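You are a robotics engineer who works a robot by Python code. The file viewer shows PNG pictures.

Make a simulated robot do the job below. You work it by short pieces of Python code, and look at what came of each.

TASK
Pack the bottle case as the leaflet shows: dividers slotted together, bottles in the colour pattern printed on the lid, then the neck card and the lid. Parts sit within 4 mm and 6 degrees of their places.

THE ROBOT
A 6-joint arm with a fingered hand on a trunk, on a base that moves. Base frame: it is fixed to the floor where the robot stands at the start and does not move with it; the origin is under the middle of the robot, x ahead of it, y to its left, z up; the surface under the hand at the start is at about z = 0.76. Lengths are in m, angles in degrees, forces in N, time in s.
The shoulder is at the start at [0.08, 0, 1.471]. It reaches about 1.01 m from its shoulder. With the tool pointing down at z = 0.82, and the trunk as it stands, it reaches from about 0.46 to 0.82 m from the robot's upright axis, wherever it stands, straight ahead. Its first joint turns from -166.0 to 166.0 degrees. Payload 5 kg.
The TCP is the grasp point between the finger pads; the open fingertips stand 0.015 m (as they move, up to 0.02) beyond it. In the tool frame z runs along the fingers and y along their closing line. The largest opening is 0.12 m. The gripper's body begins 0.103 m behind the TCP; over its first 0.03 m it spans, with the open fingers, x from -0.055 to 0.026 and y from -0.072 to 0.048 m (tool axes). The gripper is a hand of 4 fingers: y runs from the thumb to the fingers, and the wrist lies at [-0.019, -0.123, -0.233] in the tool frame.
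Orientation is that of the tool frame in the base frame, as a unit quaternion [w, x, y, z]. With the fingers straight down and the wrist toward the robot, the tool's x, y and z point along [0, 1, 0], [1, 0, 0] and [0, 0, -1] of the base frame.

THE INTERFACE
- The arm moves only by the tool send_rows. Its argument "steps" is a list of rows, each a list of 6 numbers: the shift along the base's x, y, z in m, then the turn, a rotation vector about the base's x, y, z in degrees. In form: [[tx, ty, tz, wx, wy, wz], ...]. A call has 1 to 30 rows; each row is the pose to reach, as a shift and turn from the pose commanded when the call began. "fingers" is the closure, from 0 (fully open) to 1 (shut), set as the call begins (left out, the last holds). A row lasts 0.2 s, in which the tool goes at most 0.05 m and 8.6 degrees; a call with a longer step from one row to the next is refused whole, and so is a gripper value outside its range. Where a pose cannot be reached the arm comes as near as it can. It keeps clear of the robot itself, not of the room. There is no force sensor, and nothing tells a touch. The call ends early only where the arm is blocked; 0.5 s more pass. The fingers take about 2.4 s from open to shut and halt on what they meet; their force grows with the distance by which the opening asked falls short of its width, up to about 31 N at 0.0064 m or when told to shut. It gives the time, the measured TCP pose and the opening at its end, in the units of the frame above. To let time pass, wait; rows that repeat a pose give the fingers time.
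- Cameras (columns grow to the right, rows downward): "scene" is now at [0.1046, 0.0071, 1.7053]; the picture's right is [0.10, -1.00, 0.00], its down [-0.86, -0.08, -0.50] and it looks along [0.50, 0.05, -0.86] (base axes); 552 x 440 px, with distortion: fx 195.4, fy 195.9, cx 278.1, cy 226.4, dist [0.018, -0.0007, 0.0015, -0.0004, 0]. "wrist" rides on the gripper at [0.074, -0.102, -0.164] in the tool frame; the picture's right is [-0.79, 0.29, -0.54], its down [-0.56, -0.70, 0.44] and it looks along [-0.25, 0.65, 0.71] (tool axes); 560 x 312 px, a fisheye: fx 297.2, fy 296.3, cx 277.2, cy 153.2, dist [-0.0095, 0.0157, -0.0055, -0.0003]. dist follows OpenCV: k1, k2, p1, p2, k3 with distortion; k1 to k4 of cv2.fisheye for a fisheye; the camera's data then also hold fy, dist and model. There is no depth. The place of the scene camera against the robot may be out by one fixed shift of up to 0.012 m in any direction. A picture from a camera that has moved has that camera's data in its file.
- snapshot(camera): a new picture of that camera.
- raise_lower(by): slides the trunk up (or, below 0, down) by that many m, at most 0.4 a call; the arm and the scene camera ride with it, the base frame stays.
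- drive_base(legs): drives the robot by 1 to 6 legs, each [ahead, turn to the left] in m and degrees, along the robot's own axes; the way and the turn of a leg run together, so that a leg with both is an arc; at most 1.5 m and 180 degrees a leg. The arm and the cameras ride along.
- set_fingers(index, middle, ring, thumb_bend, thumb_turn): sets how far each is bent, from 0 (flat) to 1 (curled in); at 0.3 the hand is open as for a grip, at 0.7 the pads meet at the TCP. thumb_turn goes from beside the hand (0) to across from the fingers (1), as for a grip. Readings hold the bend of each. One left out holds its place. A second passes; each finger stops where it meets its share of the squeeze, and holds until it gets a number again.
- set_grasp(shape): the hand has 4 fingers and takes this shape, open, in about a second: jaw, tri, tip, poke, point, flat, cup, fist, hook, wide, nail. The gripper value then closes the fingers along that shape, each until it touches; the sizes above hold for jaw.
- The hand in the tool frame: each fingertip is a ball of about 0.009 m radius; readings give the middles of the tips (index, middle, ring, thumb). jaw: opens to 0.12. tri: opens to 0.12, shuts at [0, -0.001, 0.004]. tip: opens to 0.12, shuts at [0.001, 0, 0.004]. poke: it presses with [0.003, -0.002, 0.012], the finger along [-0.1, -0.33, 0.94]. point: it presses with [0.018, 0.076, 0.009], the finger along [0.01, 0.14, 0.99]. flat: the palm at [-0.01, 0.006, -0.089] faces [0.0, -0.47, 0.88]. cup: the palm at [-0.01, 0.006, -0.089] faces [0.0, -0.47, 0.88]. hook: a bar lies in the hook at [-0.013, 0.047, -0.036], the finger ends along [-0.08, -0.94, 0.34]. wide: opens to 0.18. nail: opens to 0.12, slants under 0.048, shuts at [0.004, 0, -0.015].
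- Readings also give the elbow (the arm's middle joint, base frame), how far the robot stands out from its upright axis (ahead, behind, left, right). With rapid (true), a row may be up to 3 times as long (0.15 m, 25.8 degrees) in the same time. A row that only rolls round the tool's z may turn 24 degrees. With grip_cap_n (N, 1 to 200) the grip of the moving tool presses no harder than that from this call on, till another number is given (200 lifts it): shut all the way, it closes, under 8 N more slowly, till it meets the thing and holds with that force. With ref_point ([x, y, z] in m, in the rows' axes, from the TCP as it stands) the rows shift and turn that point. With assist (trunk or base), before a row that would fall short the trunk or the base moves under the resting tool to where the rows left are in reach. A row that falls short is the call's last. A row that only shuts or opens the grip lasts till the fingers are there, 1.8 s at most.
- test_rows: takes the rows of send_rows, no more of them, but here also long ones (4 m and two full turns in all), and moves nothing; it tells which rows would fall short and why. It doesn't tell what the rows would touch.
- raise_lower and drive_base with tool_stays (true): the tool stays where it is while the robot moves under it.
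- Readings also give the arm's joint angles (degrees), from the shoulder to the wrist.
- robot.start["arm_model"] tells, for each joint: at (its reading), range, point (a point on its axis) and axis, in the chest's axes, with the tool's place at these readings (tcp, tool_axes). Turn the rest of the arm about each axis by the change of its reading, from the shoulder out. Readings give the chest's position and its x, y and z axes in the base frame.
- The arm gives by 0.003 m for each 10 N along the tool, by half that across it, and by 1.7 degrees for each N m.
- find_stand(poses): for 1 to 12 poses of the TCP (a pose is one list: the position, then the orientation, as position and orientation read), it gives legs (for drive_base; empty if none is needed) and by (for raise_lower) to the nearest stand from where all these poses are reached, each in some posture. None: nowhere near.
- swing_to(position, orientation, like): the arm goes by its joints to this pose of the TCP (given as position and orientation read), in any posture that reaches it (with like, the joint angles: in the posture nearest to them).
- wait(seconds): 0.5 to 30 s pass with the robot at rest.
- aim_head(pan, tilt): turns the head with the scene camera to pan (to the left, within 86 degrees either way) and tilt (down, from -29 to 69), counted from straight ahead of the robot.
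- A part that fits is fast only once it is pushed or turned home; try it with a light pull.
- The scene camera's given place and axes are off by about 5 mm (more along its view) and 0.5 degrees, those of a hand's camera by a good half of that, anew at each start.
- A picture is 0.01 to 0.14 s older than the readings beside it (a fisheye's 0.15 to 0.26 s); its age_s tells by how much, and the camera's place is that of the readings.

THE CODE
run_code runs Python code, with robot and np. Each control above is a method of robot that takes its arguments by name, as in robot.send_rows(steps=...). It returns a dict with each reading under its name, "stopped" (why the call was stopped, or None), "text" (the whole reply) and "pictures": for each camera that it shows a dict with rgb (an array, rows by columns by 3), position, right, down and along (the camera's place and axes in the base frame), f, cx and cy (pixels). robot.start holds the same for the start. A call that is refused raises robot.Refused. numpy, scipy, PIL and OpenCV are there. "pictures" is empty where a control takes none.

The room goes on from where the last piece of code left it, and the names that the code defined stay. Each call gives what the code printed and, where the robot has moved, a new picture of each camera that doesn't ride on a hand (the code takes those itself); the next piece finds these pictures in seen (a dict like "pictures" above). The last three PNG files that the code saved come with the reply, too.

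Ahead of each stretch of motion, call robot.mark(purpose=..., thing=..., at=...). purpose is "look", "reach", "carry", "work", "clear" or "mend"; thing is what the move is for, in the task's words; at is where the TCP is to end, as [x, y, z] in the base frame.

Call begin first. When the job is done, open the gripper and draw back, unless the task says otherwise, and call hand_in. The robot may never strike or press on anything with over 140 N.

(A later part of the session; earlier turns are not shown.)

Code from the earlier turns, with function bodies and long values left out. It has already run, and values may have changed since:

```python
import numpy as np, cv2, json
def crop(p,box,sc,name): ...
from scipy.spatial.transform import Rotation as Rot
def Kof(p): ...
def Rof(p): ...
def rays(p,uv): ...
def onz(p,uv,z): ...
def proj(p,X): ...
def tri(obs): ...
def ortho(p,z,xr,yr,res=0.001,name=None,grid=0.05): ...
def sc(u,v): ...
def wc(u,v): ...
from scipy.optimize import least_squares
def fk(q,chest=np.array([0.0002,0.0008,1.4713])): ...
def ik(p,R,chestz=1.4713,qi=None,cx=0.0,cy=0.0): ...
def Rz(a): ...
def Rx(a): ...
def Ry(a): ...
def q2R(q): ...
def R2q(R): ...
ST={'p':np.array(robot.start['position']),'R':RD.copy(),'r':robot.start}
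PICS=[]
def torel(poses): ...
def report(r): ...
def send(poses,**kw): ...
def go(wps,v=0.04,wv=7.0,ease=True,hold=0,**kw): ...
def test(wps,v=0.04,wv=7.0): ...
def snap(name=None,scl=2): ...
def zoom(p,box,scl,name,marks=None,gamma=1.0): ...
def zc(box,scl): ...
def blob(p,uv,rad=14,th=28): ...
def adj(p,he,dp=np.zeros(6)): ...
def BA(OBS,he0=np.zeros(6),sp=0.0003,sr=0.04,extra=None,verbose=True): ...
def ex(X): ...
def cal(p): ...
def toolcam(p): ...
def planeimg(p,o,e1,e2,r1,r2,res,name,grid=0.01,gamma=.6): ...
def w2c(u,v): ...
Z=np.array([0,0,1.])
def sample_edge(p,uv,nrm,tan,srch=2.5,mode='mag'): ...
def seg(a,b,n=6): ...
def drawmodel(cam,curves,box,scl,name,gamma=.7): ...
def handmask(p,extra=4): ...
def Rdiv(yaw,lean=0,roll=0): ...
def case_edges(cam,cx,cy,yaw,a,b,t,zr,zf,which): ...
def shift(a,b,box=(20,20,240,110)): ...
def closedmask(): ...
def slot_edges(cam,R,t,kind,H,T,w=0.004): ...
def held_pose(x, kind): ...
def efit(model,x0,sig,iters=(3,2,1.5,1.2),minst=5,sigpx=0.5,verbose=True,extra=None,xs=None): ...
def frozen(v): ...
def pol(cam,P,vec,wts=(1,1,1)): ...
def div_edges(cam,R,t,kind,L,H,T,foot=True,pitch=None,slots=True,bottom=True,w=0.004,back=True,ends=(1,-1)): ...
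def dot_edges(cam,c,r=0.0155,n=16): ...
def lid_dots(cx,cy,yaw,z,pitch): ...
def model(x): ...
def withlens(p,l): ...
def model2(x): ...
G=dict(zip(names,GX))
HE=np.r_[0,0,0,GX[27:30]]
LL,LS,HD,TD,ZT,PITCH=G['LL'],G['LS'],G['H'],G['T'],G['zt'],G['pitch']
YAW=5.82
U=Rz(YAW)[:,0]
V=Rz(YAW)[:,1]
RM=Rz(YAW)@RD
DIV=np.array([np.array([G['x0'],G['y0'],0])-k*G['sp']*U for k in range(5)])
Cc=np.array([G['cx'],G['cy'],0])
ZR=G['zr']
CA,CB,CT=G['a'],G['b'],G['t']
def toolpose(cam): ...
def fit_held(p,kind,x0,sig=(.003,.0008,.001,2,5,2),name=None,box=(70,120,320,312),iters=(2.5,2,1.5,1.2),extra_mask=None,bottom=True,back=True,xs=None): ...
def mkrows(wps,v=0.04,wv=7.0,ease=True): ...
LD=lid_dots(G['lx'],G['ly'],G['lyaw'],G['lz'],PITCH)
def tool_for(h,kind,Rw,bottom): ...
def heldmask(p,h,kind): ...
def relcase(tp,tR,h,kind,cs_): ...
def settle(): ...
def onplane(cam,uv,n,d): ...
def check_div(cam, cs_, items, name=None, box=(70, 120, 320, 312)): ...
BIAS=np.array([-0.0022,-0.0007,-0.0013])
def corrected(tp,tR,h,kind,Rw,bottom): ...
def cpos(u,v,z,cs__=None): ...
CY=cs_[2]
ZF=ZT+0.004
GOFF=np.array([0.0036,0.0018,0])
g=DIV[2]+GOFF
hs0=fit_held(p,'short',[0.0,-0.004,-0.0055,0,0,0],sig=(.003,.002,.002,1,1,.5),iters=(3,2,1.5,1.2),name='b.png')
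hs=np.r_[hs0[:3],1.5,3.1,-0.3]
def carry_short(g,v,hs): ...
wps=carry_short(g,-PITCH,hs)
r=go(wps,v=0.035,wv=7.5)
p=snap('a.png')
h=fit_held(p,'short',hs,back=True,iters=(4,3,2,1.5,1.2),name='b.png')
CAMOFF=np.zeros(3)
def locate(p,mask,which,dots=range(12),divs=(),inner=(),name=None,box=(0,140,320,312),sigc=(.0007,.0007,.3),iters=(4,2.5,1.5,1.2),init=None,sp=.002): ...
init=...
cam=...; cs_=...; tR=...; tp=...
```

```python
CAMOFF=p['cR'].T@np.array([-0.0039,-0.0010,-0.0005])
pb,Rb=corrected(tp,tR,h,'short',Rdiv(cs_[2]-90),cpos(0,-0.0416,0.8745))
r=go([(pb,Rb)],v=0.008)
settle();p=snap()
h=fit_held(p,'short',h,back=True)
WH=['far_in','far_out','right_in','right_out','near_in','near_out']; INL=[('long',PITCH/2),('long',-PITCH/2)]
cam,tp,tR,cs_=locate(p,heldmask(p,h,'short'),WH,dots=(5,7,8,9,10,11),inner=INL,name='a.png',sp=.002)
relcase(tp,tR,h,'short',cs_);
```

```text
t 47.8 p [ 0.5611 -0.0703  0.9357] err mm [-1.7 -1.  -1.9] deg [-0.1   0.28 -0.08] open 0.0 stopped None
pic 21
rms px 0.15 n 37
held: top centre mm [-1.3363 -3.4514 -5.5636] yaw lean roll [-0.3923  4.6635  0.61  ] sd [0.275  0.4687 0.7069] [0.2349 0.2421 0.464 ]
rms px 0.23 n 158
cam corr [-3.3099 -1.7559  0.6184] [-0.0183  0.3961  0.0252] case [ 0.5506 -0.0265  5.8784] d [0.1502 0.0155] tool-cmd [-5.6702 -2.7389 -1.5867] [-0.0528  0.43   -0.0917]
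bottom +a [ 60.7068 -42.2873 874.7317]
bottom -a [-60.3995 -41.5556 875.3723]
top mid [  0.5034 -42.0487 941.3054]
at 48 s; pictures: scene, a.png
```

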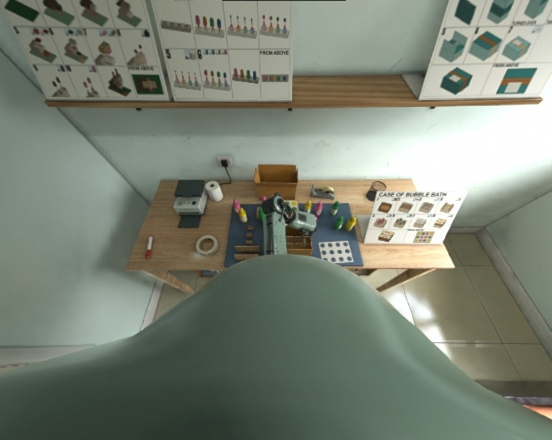

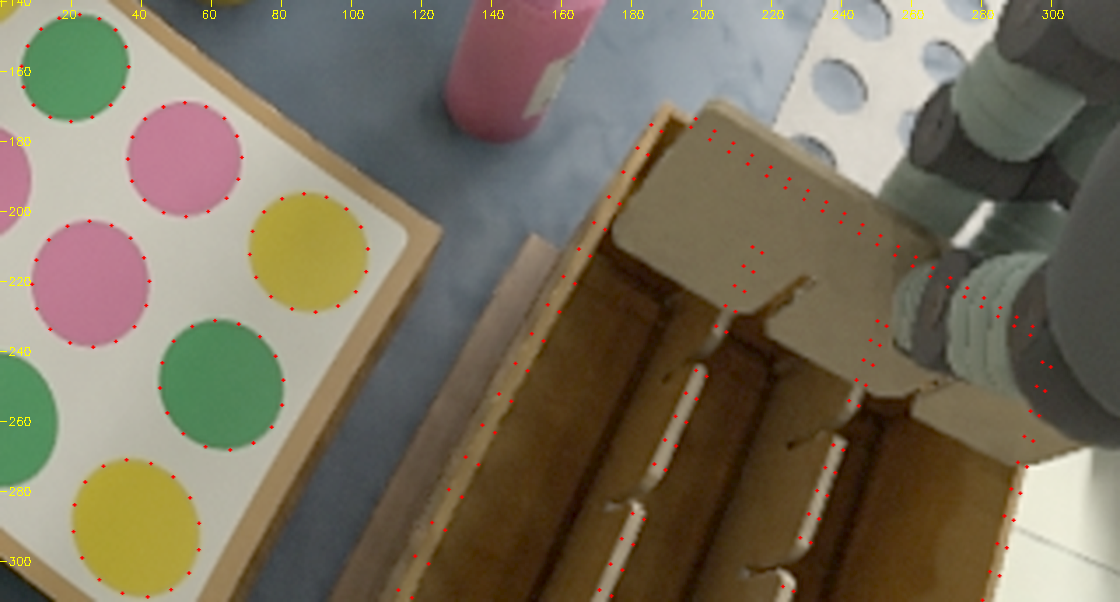

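```python
pb,Rb=ST['p']+0.0003*V,ST['R']
ps=[(pb-Z*d,Rb) for d in (0.003,0.008,0.016,0.025,0.033,0.042,0.051,0.058,0.064,0.070,0.076,0.079,0.080)]
r=send(ps)
settle();p=snap('a.png')
zoom(p,(120,120,320,312),5,'b.png',gamma=.6)
```

```text
t 51.2 p [ 0.5612 -0.07    0.8549] err mm [-1.6 -1.  -2.7] deg [-0.09  0.17 -0.08] open 0.0 stopped None
pic 22
at 52 s; pictures: scene, a.png, b.png
```

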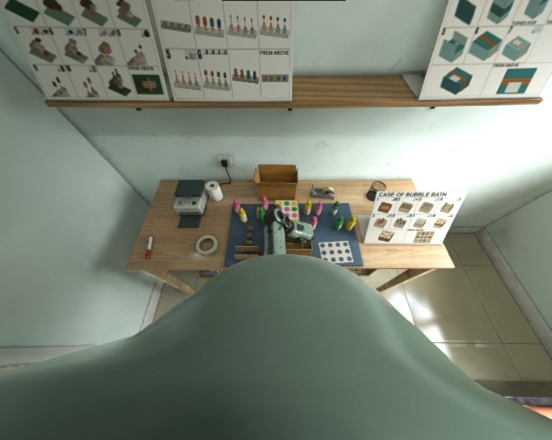

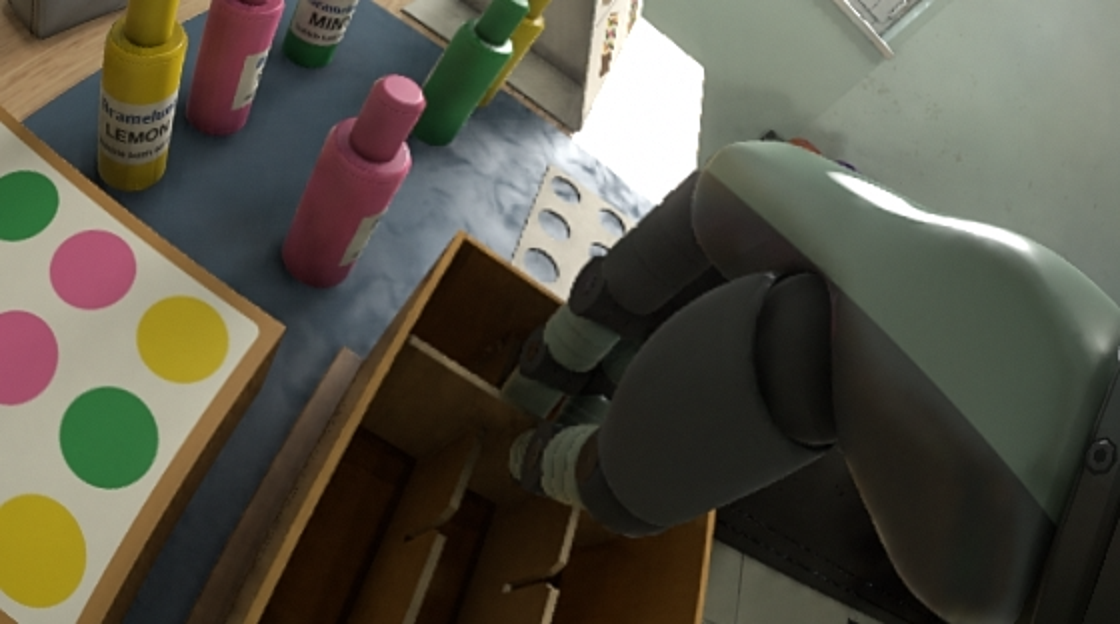

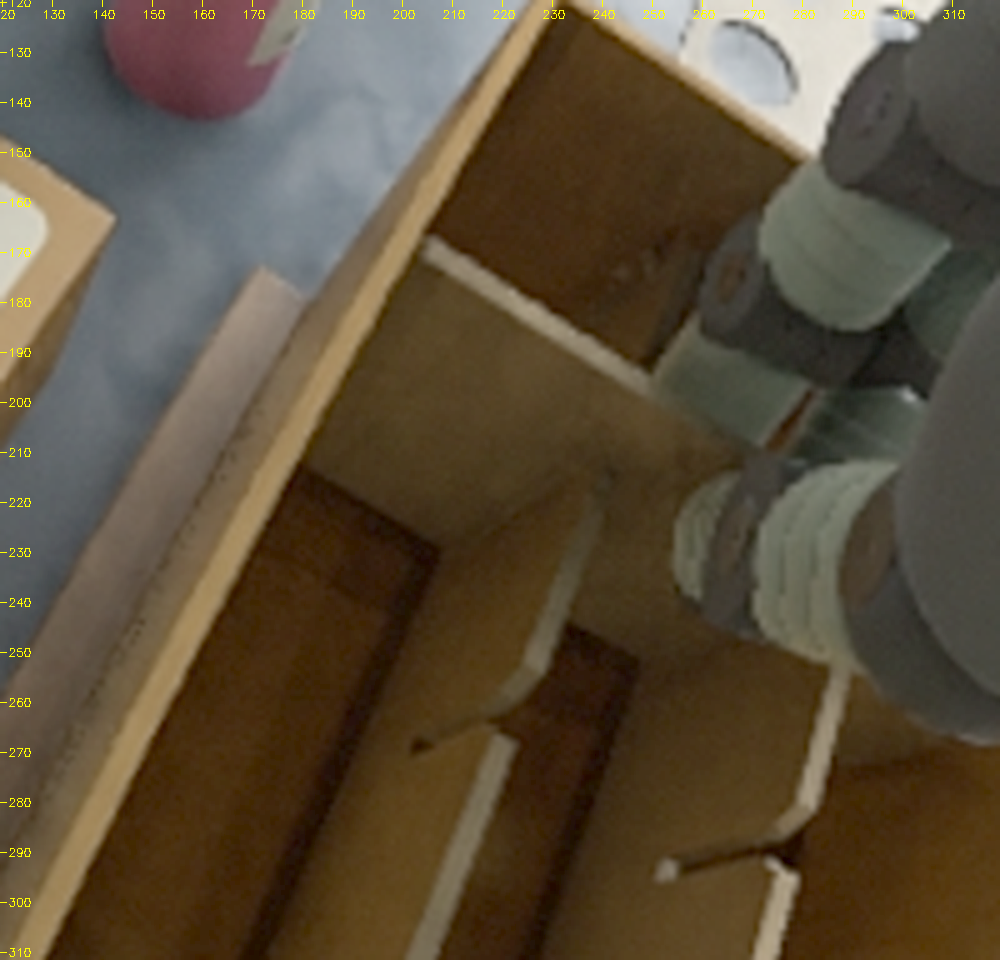

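```python
robot.mark(purpose='clear',thing='short divider',at=list(ST['p']+Z*0.07))
r=go([(ST['p'],None)],fingers=0.945); print(r['fingertips'])
r=go([(ST['p']+Z*0.03,None),(ST['p']+Z*0.07+0.015*V,Rz(-90)@RM)],v=0.03)
settle();p=snap('a.png')
cam,tp,tR,cs_=locate(p,closedmask(),WH,dots=(5,7,8,9,10,11),inner=INL)
check_div(cam,cs_,[('short',-PITCH)],'b.png')
```

```text
t 53.2 p [ 0.5612 -0.0697  0.8551] err mm [-1.6 -0.7 -2.5] deg [-0.09  0.17 -0.08] open 0.0061 stopped None
[[0.01, 0.0116, 0.0044], [-0.0112, 0.0116, 0.0054], [-0.0336, -0.0071, -0.0731], [-0.0007, -0.0126, 0.0037]]
t 54.7 p [ 0.5601 -0.0561  0.9254] err mm [-1.2 -2.  -2.2] deg [-0.11 -0.01  0.14] open 0.0063 stopped None
pic 23
rms px 0.25 n 204
cam corr [-3.7393 -1.0109  0.1019] [-0.0204  0.1797 -0.029 ] case [ 0.5504 -0.0269  5.9853] d [ 0.0052 -0.3127] tool-cmd [-5.877  -2.1472 -2.7488] [-0.1719  0.0439  0.2278]
rms px 0.13 n 20
[[ 0.06 -0.   -2.42 -0.55]]
at 55 s; pictures: scene, a.png, b.png
```

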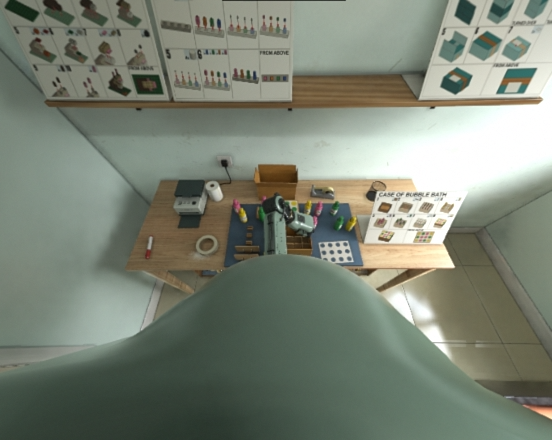

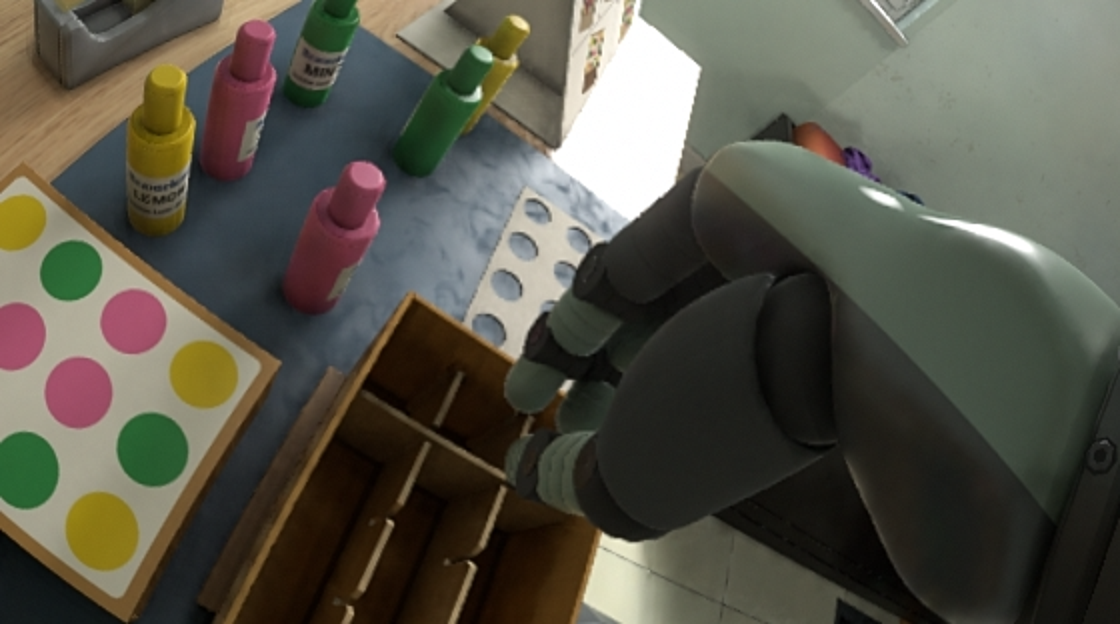

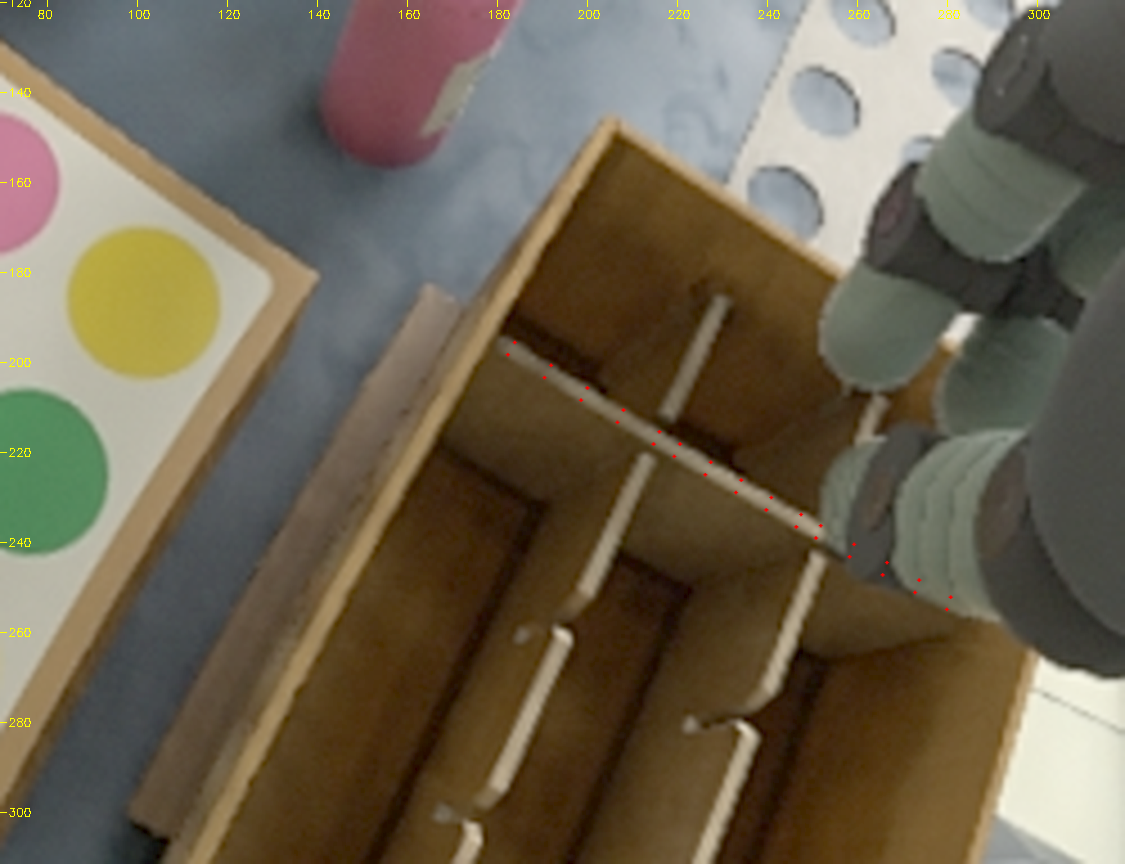

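```python
Cc[:2]=cs_[:2]; hs=h.copy(); hs[3]=0.5; hs[4]=4.0; hs[5]=0.2
BIAS=np.array([-0.0058,-0.0023,-0.002]); CAMS={23:cam}
def fetch_short(k,v):
    global g,p,h,cam,tp,tR,cs_
    g=DIV[k]+GOFF
    robot.mark(purpose='reach',thing='short divider',at=list(g+Z*0.839))
    go([(ST['p']*[1,1,0]*.7+g*.3+Z*0.935,Rz(-60)@RM),(g+Z*0.93-0.03*V,Rz(-8)@RM),(g+Z*0.895,RM),(g+Z*0.839,RM)],v=0.04,wv=7.5,fingers=0.8)
    r=go([(ST['p'],None)],fingers=1.0,grip_cap_n=10); print(r['fingertips'])
    p=snap('c.png')
    wps=carry_short(g,v,hs)
    go(wps,v=0.035,wv=7.5)
    settle();p=snap()
    h=fit_held(p,'short',hs,back=True,iters=(4,3,2,1.5,1.2),name='b.png')
    cam,tp,tR,cs_=locate(p,heldmask(p,h,'short'),WH,dots=(5,6,7,8,9,10,11),inner=INL,name='a.png',box=(0,100,320,312))
    CAMS[len(PICS)-1]=cam
    relcase(tp,tR,h,'short',cs_)
fetch_short(3,0.0)
```

```text
t 58.8 p [0.4976 0.2104 0.8381] err mm [-2.3 -1.1 -0.9] deg [ 0.08  0.09 -0.07] open 0.0226 stopped None
t 60.5 p [0.4979 0.2106 0.8386] err mm [-2.  -0.9 -0.4] deg [ 0.16  0.01 -0.23] open 0.0 stopped None
[[0.0112, 0.006, 0.0052], [-0.0114, 0.0084, 0.0034], [-0.0339, -0.0075, -0.0708], [-0.0004, -0.0114, 0.0032]]
pic 24
t 61.4 p [0.4966 0.2095 0.8558] err mm [-3.3 -2.  -1.2] deg [ 0.08  0.09 -0.23] open 0.0 stopped None
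t 65.0 p [ 0.5572 -0.0294  0.9423] err mm [-0.7 -1.1 -0.9] deg [-0.02 -0.18  0.26] open 0.0 stopped None
pic 25
rms px 0.33 n 35
held: top centre mm [-2.35   -3.3256 -5.7011] yaw lean roll [ 6.8344  3.7939 -3.7702] sd [0.3041 0.4935 0.8272] [0.3209 0.2217 0.6658]
rms px 0.21 n 203
cam corr [-3.9487 -0.4156 -0.5582] [-0.0089  0.0866  0.0634] case [ 0.5504 -0.0267  5.9232] d [-0.0439  0.1283] tool-cmd [-5.5709 -2.0835 -2.4162] [-0.0652  0.0671  0.255 ]
bottom +a [ 63.7389   6.8108 884.1956]
bottom -a [-56.2447  -7.5512 876.1124]
top mid [ -0.7442  -0.0516 946.2553]
at 66 s; pictures: scene, c.png, b.png, a.png
```

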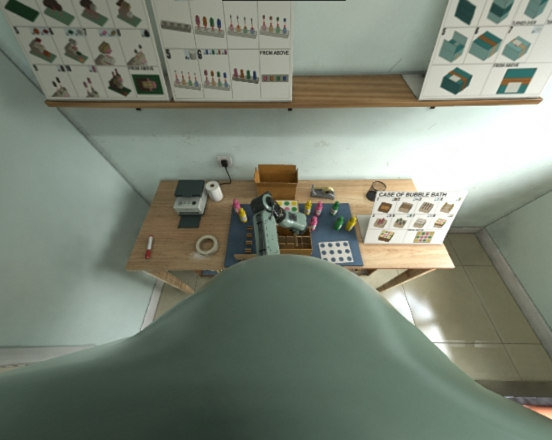

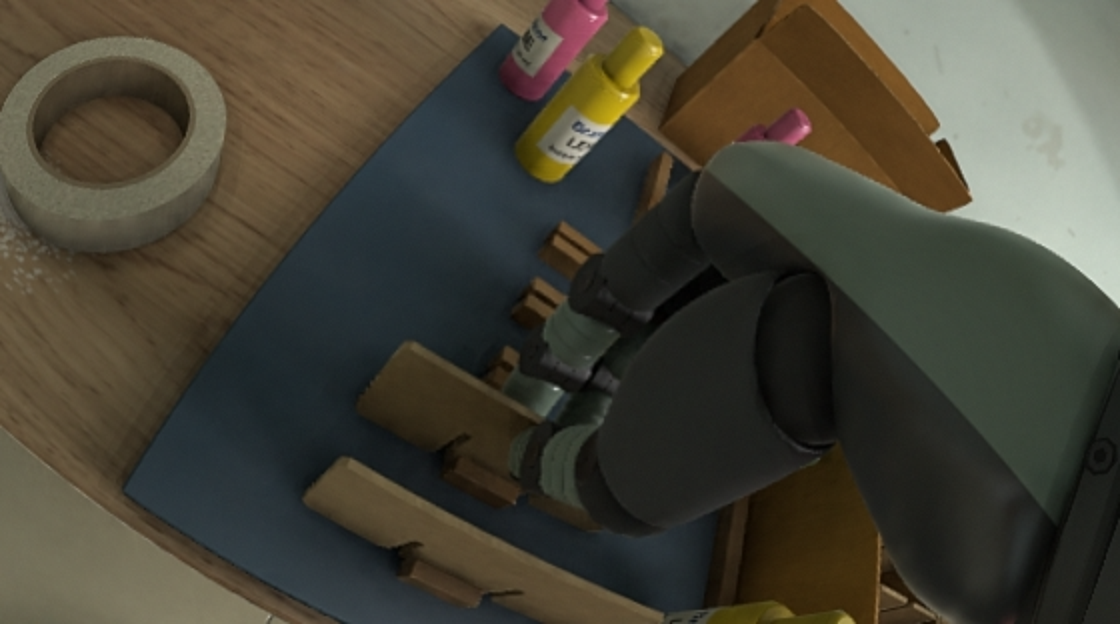

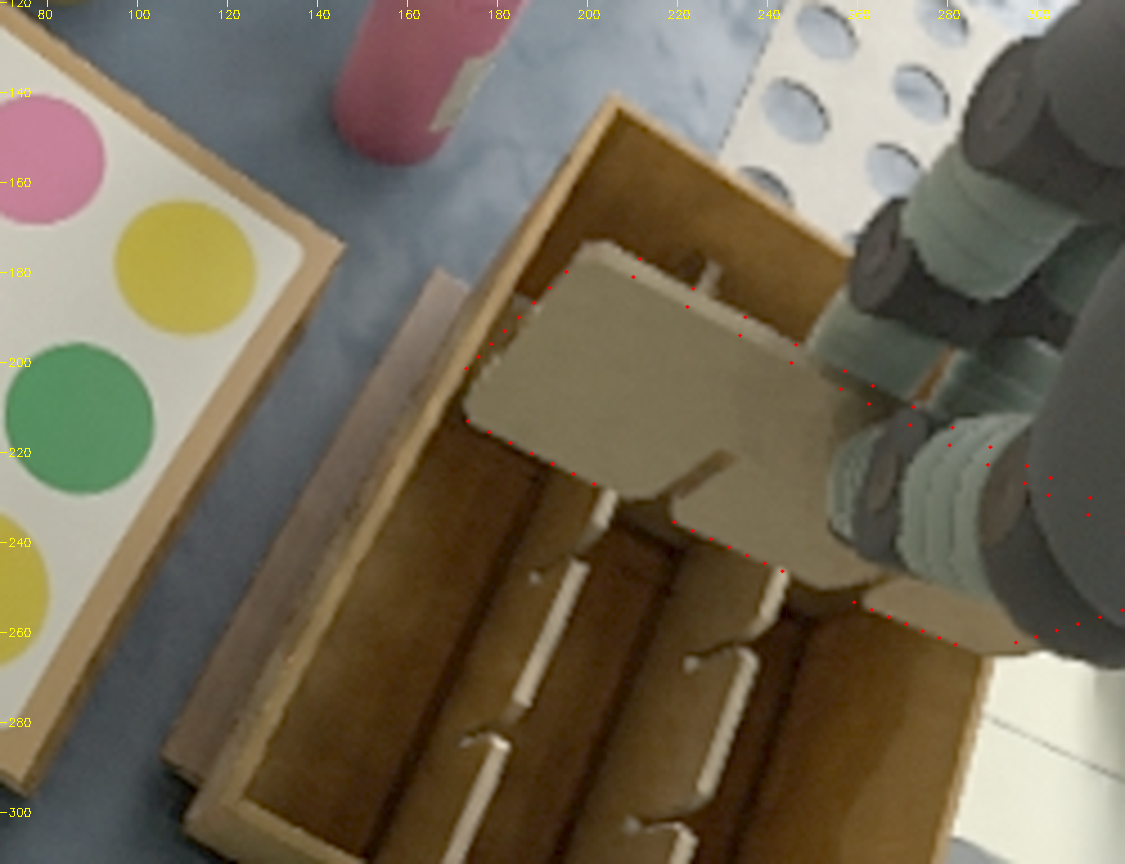

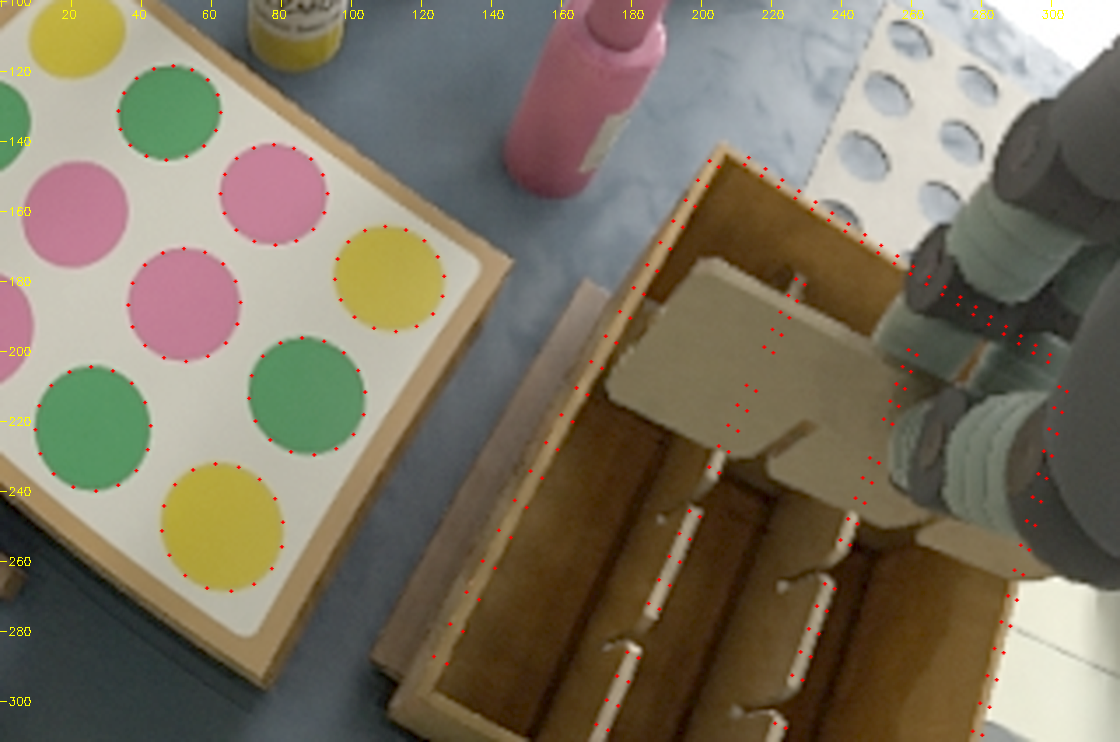

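```python
print(ST['r']['fingertips'])
h=fit_held(p,'short',np.r_[hs[:3],4.5,4,0],sig=(.002,.001,.001,3,5,1),back=True,iters=(2,1.5,1.2),name='b.png')
relcase(tp,tR,h,'short',cs_);
Rh,th=held_pose(h,'short')
planeimg(toolcam(p),th+Rh[:,1]*TD/2,-Rh[:,0],-Rh[:,2],(-.075,.075),(-.08,.01),.00017,'a.png');
```

```text
[[0.0128, 0.005, 0.0055], [-0.0106, 0.008, 0.0027], [-0.0332, -0.0048, -0.0781], [-0.0004, -0.0114, 0.0032]]
rms px 0.30 n 37
held: top centre mm [-1.9038 -2.8803 -5.8777] yaw lean roll [5.3606 3.8686 0.1435] sd [0.2661 0.5765 0.9534] [0.2716 0.2413 0.5001]
bottom +a [ 59.998    4.6352 880.1736]
bottom -a [-60.6402  -6.0452 880.2462]
top mid [ -0.3007  -0.4856 946.464 ]
at 66 s; pictures: b.png, a.png
```

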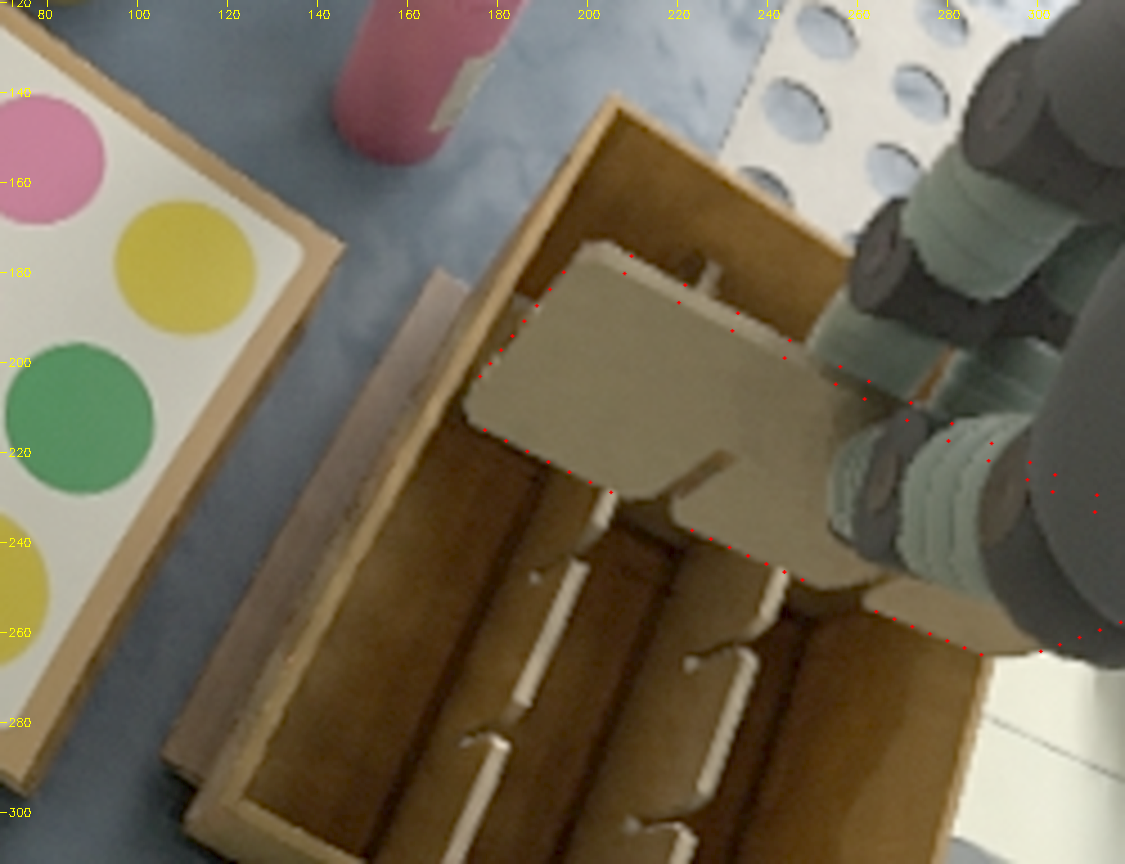

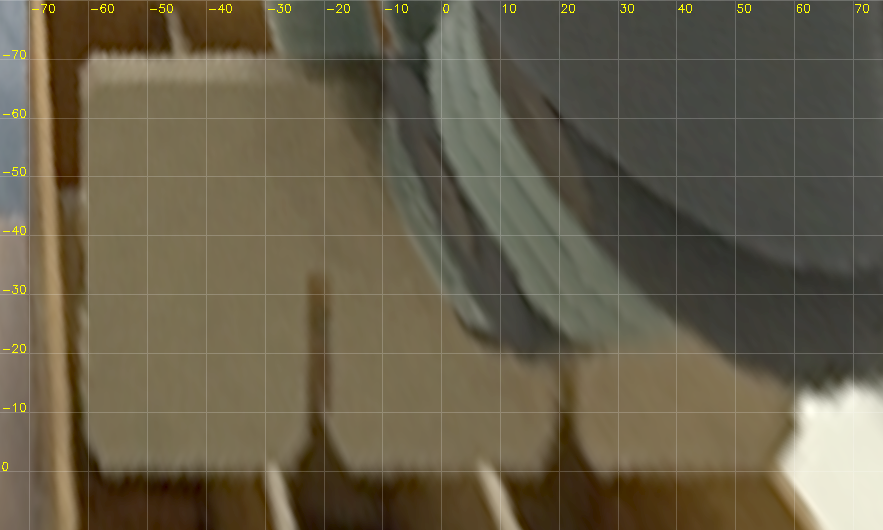

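```python
def recheck(v):
    global p,h,cam,tp,tR,cs_
    pb,Rb=corrected(tp,tR,h,'short',Rdiv(cs_[2]-90),cpos(0,v,0.8745))
    go([(pb,Rb)],v=0.008,wv=4)
    settle();p=snap()
    h=fit_held(p,'short',h,sig=(.001,.001,.001,3,5,1),back=True,iters=(2,1.5,1.2),name='b.png')
    cam,tp,tR,cs_=locate(p,heldmask(p,h,'short'),WH,dots=(5,6,7,8,9,10,11),inner=INL)
    relcase(tp,tR,h,'short',cs_)
recheck(0.0)
```

```text
t 66.5 p [ 0.5563 -0.029   0.935 ] err mm [-1.6 -1.1 -2.5] deg [0.03 0.   0.15] open 0.0 stopped None
pic 26
rms px 0.24 n 37
held: top centre mm [-1.964  -2.8637 -5.8874] yaw lean roll [5.3363 3.8795 0.2119] sd [0.2739 0.5203 0.8606] [0.2763 0.2266 0.5197]
rms px 0.22 n 204
cam corr [-3.039  -1.3934 -0.5246] [-0.0229  0.1687 -0.0137] case [ 0.5505 -0.0268  5.9824] d [0.0129 0.0916] tool-cmd [-6.0101 -2.0285 -2.6067] [0.0652 0.1484 0.1208]
bottom +a [ 59.873    0.0607 874.192 ]
bottom -a [-61.2359   0.5309 874.4685]
top mid [ -0.5308   0.1236 940.5843]
at 67 s; pictures: scene, b.png
```

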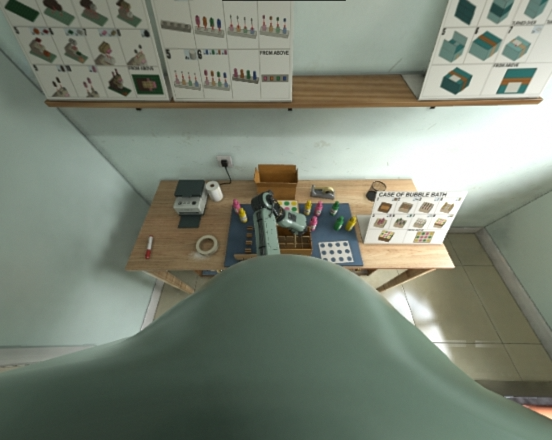

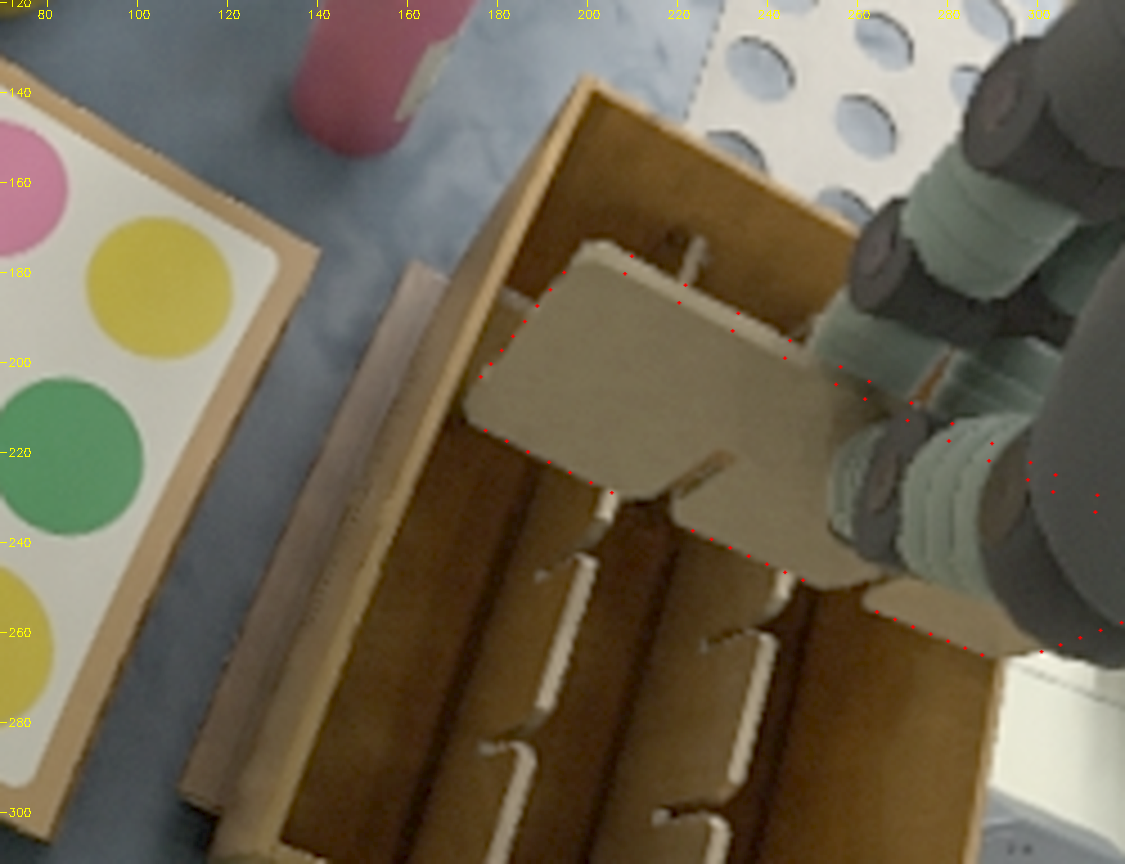

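```python
def slide(du,dv):
    global p
    pb,Rb=ST['p']+du*U+dv*V,ST['R']
    send([(pb-Z*d,Rb) for d in (0.002,0.007,0.016,0.025,0.033,0.042,0.051,0.058,0.064,0.070,0.076,0.079,0.080)])
    p=snap('a.png')
slide(0.0006,-0.0002)
```

```text
t 69.7 p [ 0.5578 -0.0303  0.8583] err mm [-0.7 -2.2  0.8] deg [ 0.03 -0.11  0.15] open 0.0 stopped None
pic 27
at 70 s; pictures: scene, a.png
```

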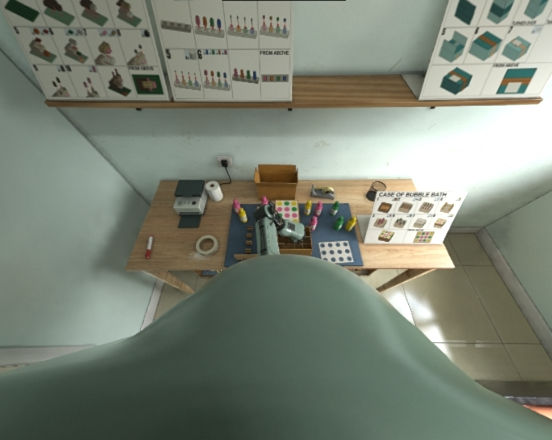

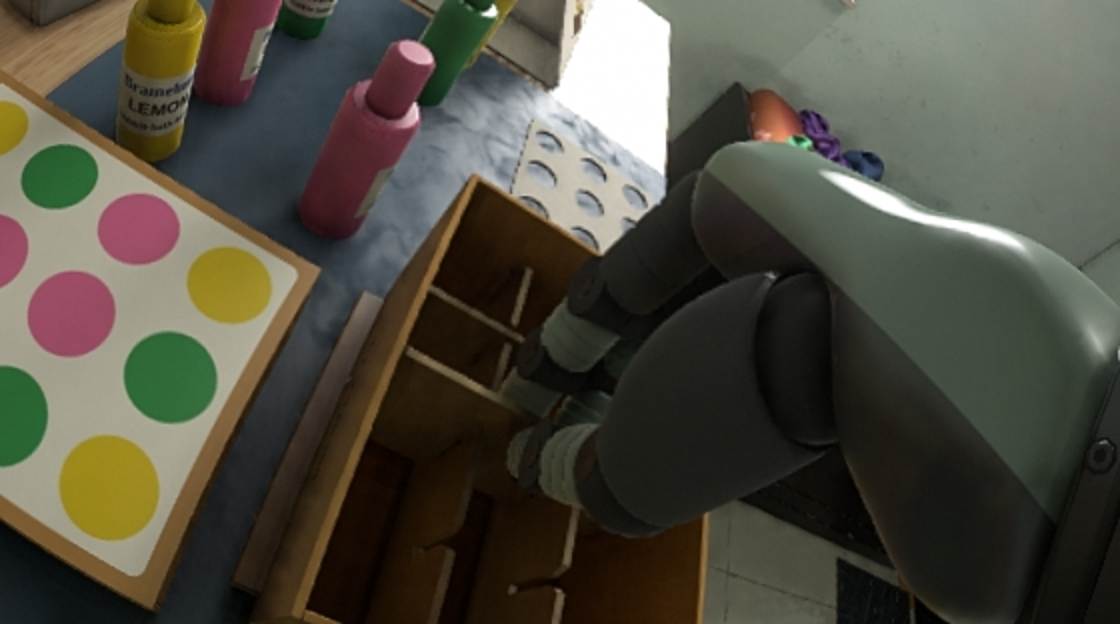

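```python
def release_short(items):
    global p,cam,tp,tR,cs_
    robot.mark(purpose='clear',thing='short divider',at=list(ST['p']+Z*0.07))
    r=go([(ST['p'],None)],fingers=0.945); print(r['fingertips'])
    r=go([(ST['p']+Z*0.03,None),(ST['p']+Z*0.07+0.01*V,Rz(-90)@RM)],v=0.03)
    settle();p=snap('a.png')
    cam,tp,tR,cs_=locate(p,closedmask(),WH,dots=(5,6,7,8,9,10,11),inner=INL); CAMS[len(PICS)-1]=cam
    check_div(cam,cs_,items,'b.png')
release_short([('short',-PITCH),('short',0)])
```

```text
t 71.2 p [ 0.5577 -0.0297  0.8568] err mm [-0.8 -1.6 -0.7] deg [0.03 0.   0.15] open 0.0065 stopped None
[[0.0115, 0.0117, 0.0047], [-0.0107, 0.0107, 0.0045], [-0.0332, -0.0056, -0.0766], [-0.0001, -0.0133, 0.0029]]
t 72.5 p [ 0.5558 -0.0187  0.9266] err mm [-1.7 -0.6 -0.9] deg [-0.11 -0.12 -0.2 ] open 0.0066 stopped None
pic 28
rms px 0.15 n 228
cam corr [-3.1551 -2.1718 -1.2185] [-0.0205  0.0928  0.0436] case [ 0.5503 -0.0265  5.9049] d [-0.0899  0.3922] tool-cmd [-6.3718 -1.2826 -2.2905] [-0.1777 -0.0043 -0.3327]
rms px 0.19 n 41
[[-0.01 -0.    1.12 -0.08]
 [-0.   -0.    0.53  1.31]]
at 73 s; pictures: scene, a.png, b.png
```

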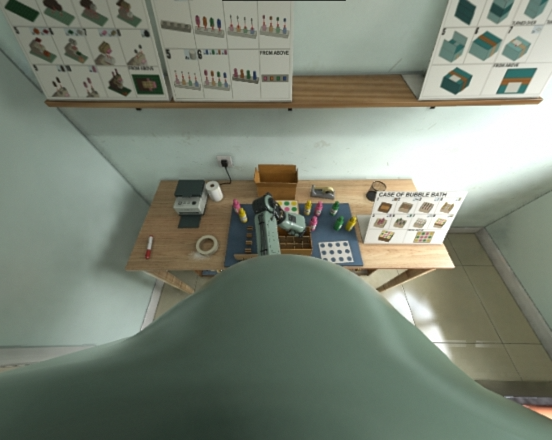

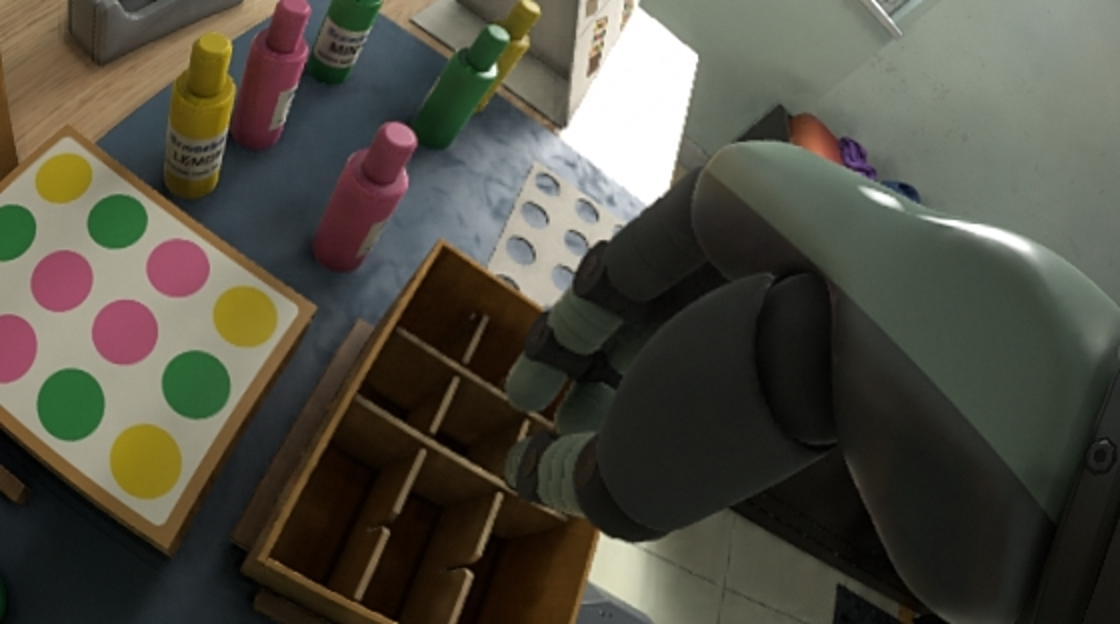

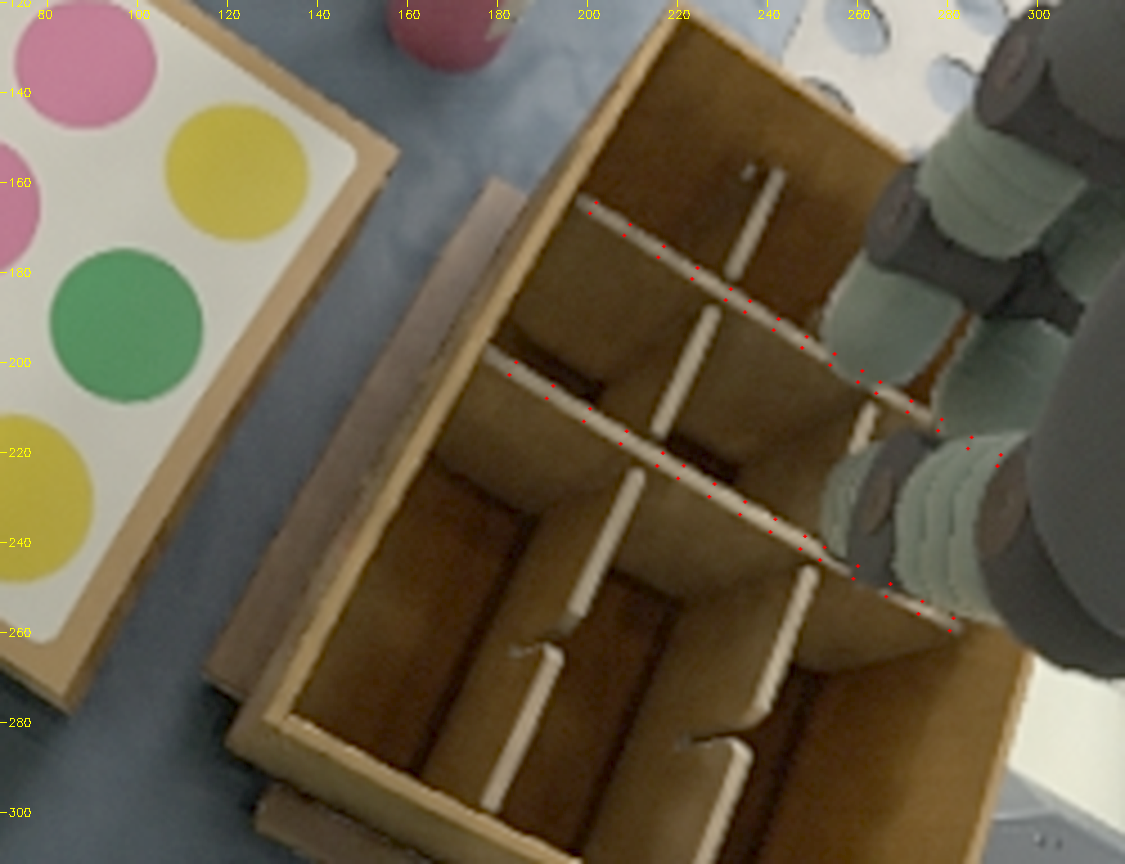

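```python
def go(wps,v=0.04,wv=7.0,ease=True,hold=0,**kw):
    ps=mkrows(wps,v,wv,ease); ps=ps+[ps[-1]]*hold
    if len(ps)>2:
        q=ps if len(ps)<=30 else [ps[int(i)] for i in np.linspace(0,len(ps)-1,30)]
        t=robot.test_rows(steps=torel(q))['text']
        if 'every row is in reach' not in t: raise RuntimeError(t)
    return send(ps,**kw)
Cc[:2]=cs_[:2]; hs[:3]=[-0.0015,-0.0031,-0.0057]; hs[3]=2.0
WH=WH+['left_in','left_out']
fetch_short(4,PITCH)
```

```text
t 76.7 p [0.4504 0.2055 0.8371] err mm [-3.9 -1.4 -1.9] deg [-0.17  0.15  0.02] open 0.0233 stopped None
t 78.4 p [0.4505 0.2056 0.8374] err mm [-3.8 -1.3 -1.6] deg [-0.17  0.15 -0.07] open 0.0002 stopped None
[[0.0118, 0.0088, 0.005], [-0.0121, 0.0086, 0.0036], [-0.033, -0.0082, -0.0714], [0.0005, -0.0085, 0.0029]]
pic 29
t 79.3 p [0.451  0.2049 0.8554] err mm [-3.3 -2.  -1.6] deg [-0.17  0.15 -0.07] open 0.0001 stopped None
t 83.0 p [0.5509 0.0137 0.9421] err mm [-2.7 -0.4 -1. ] deg [ 0.21 -0.    0.03] open 0.0008 stopped None
pic 30
rms px 0.19 n 37
held: top centre mm [-1.6665 -1.8153 -6.5835] yaw lean roll [0.1794 4.401  0.2946] sd [0.2916 0.7027 1.0663] [0.2642 0.2952 0.4828]
rms px 0.20 n 239
cam corr [-3.391  -2.3966 -0.3342] [0.133  0.0562 0.0076] case [ 0.5504 -0.0265  5.9677] d [0.0548 0.0242] tool-cmd [-6.2817 -2.1968 -2.2872] [0.3124 0.0831 0.0809]
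bottom +a [ 59.6809  39.6156 880.8158]
bottom -a [-61.3657  43.5258 881.141 ]
top mid [ -0.6914  40.7342 947.2274]
at 84 s; pictures: scene, c.png, b.png, a.png
```

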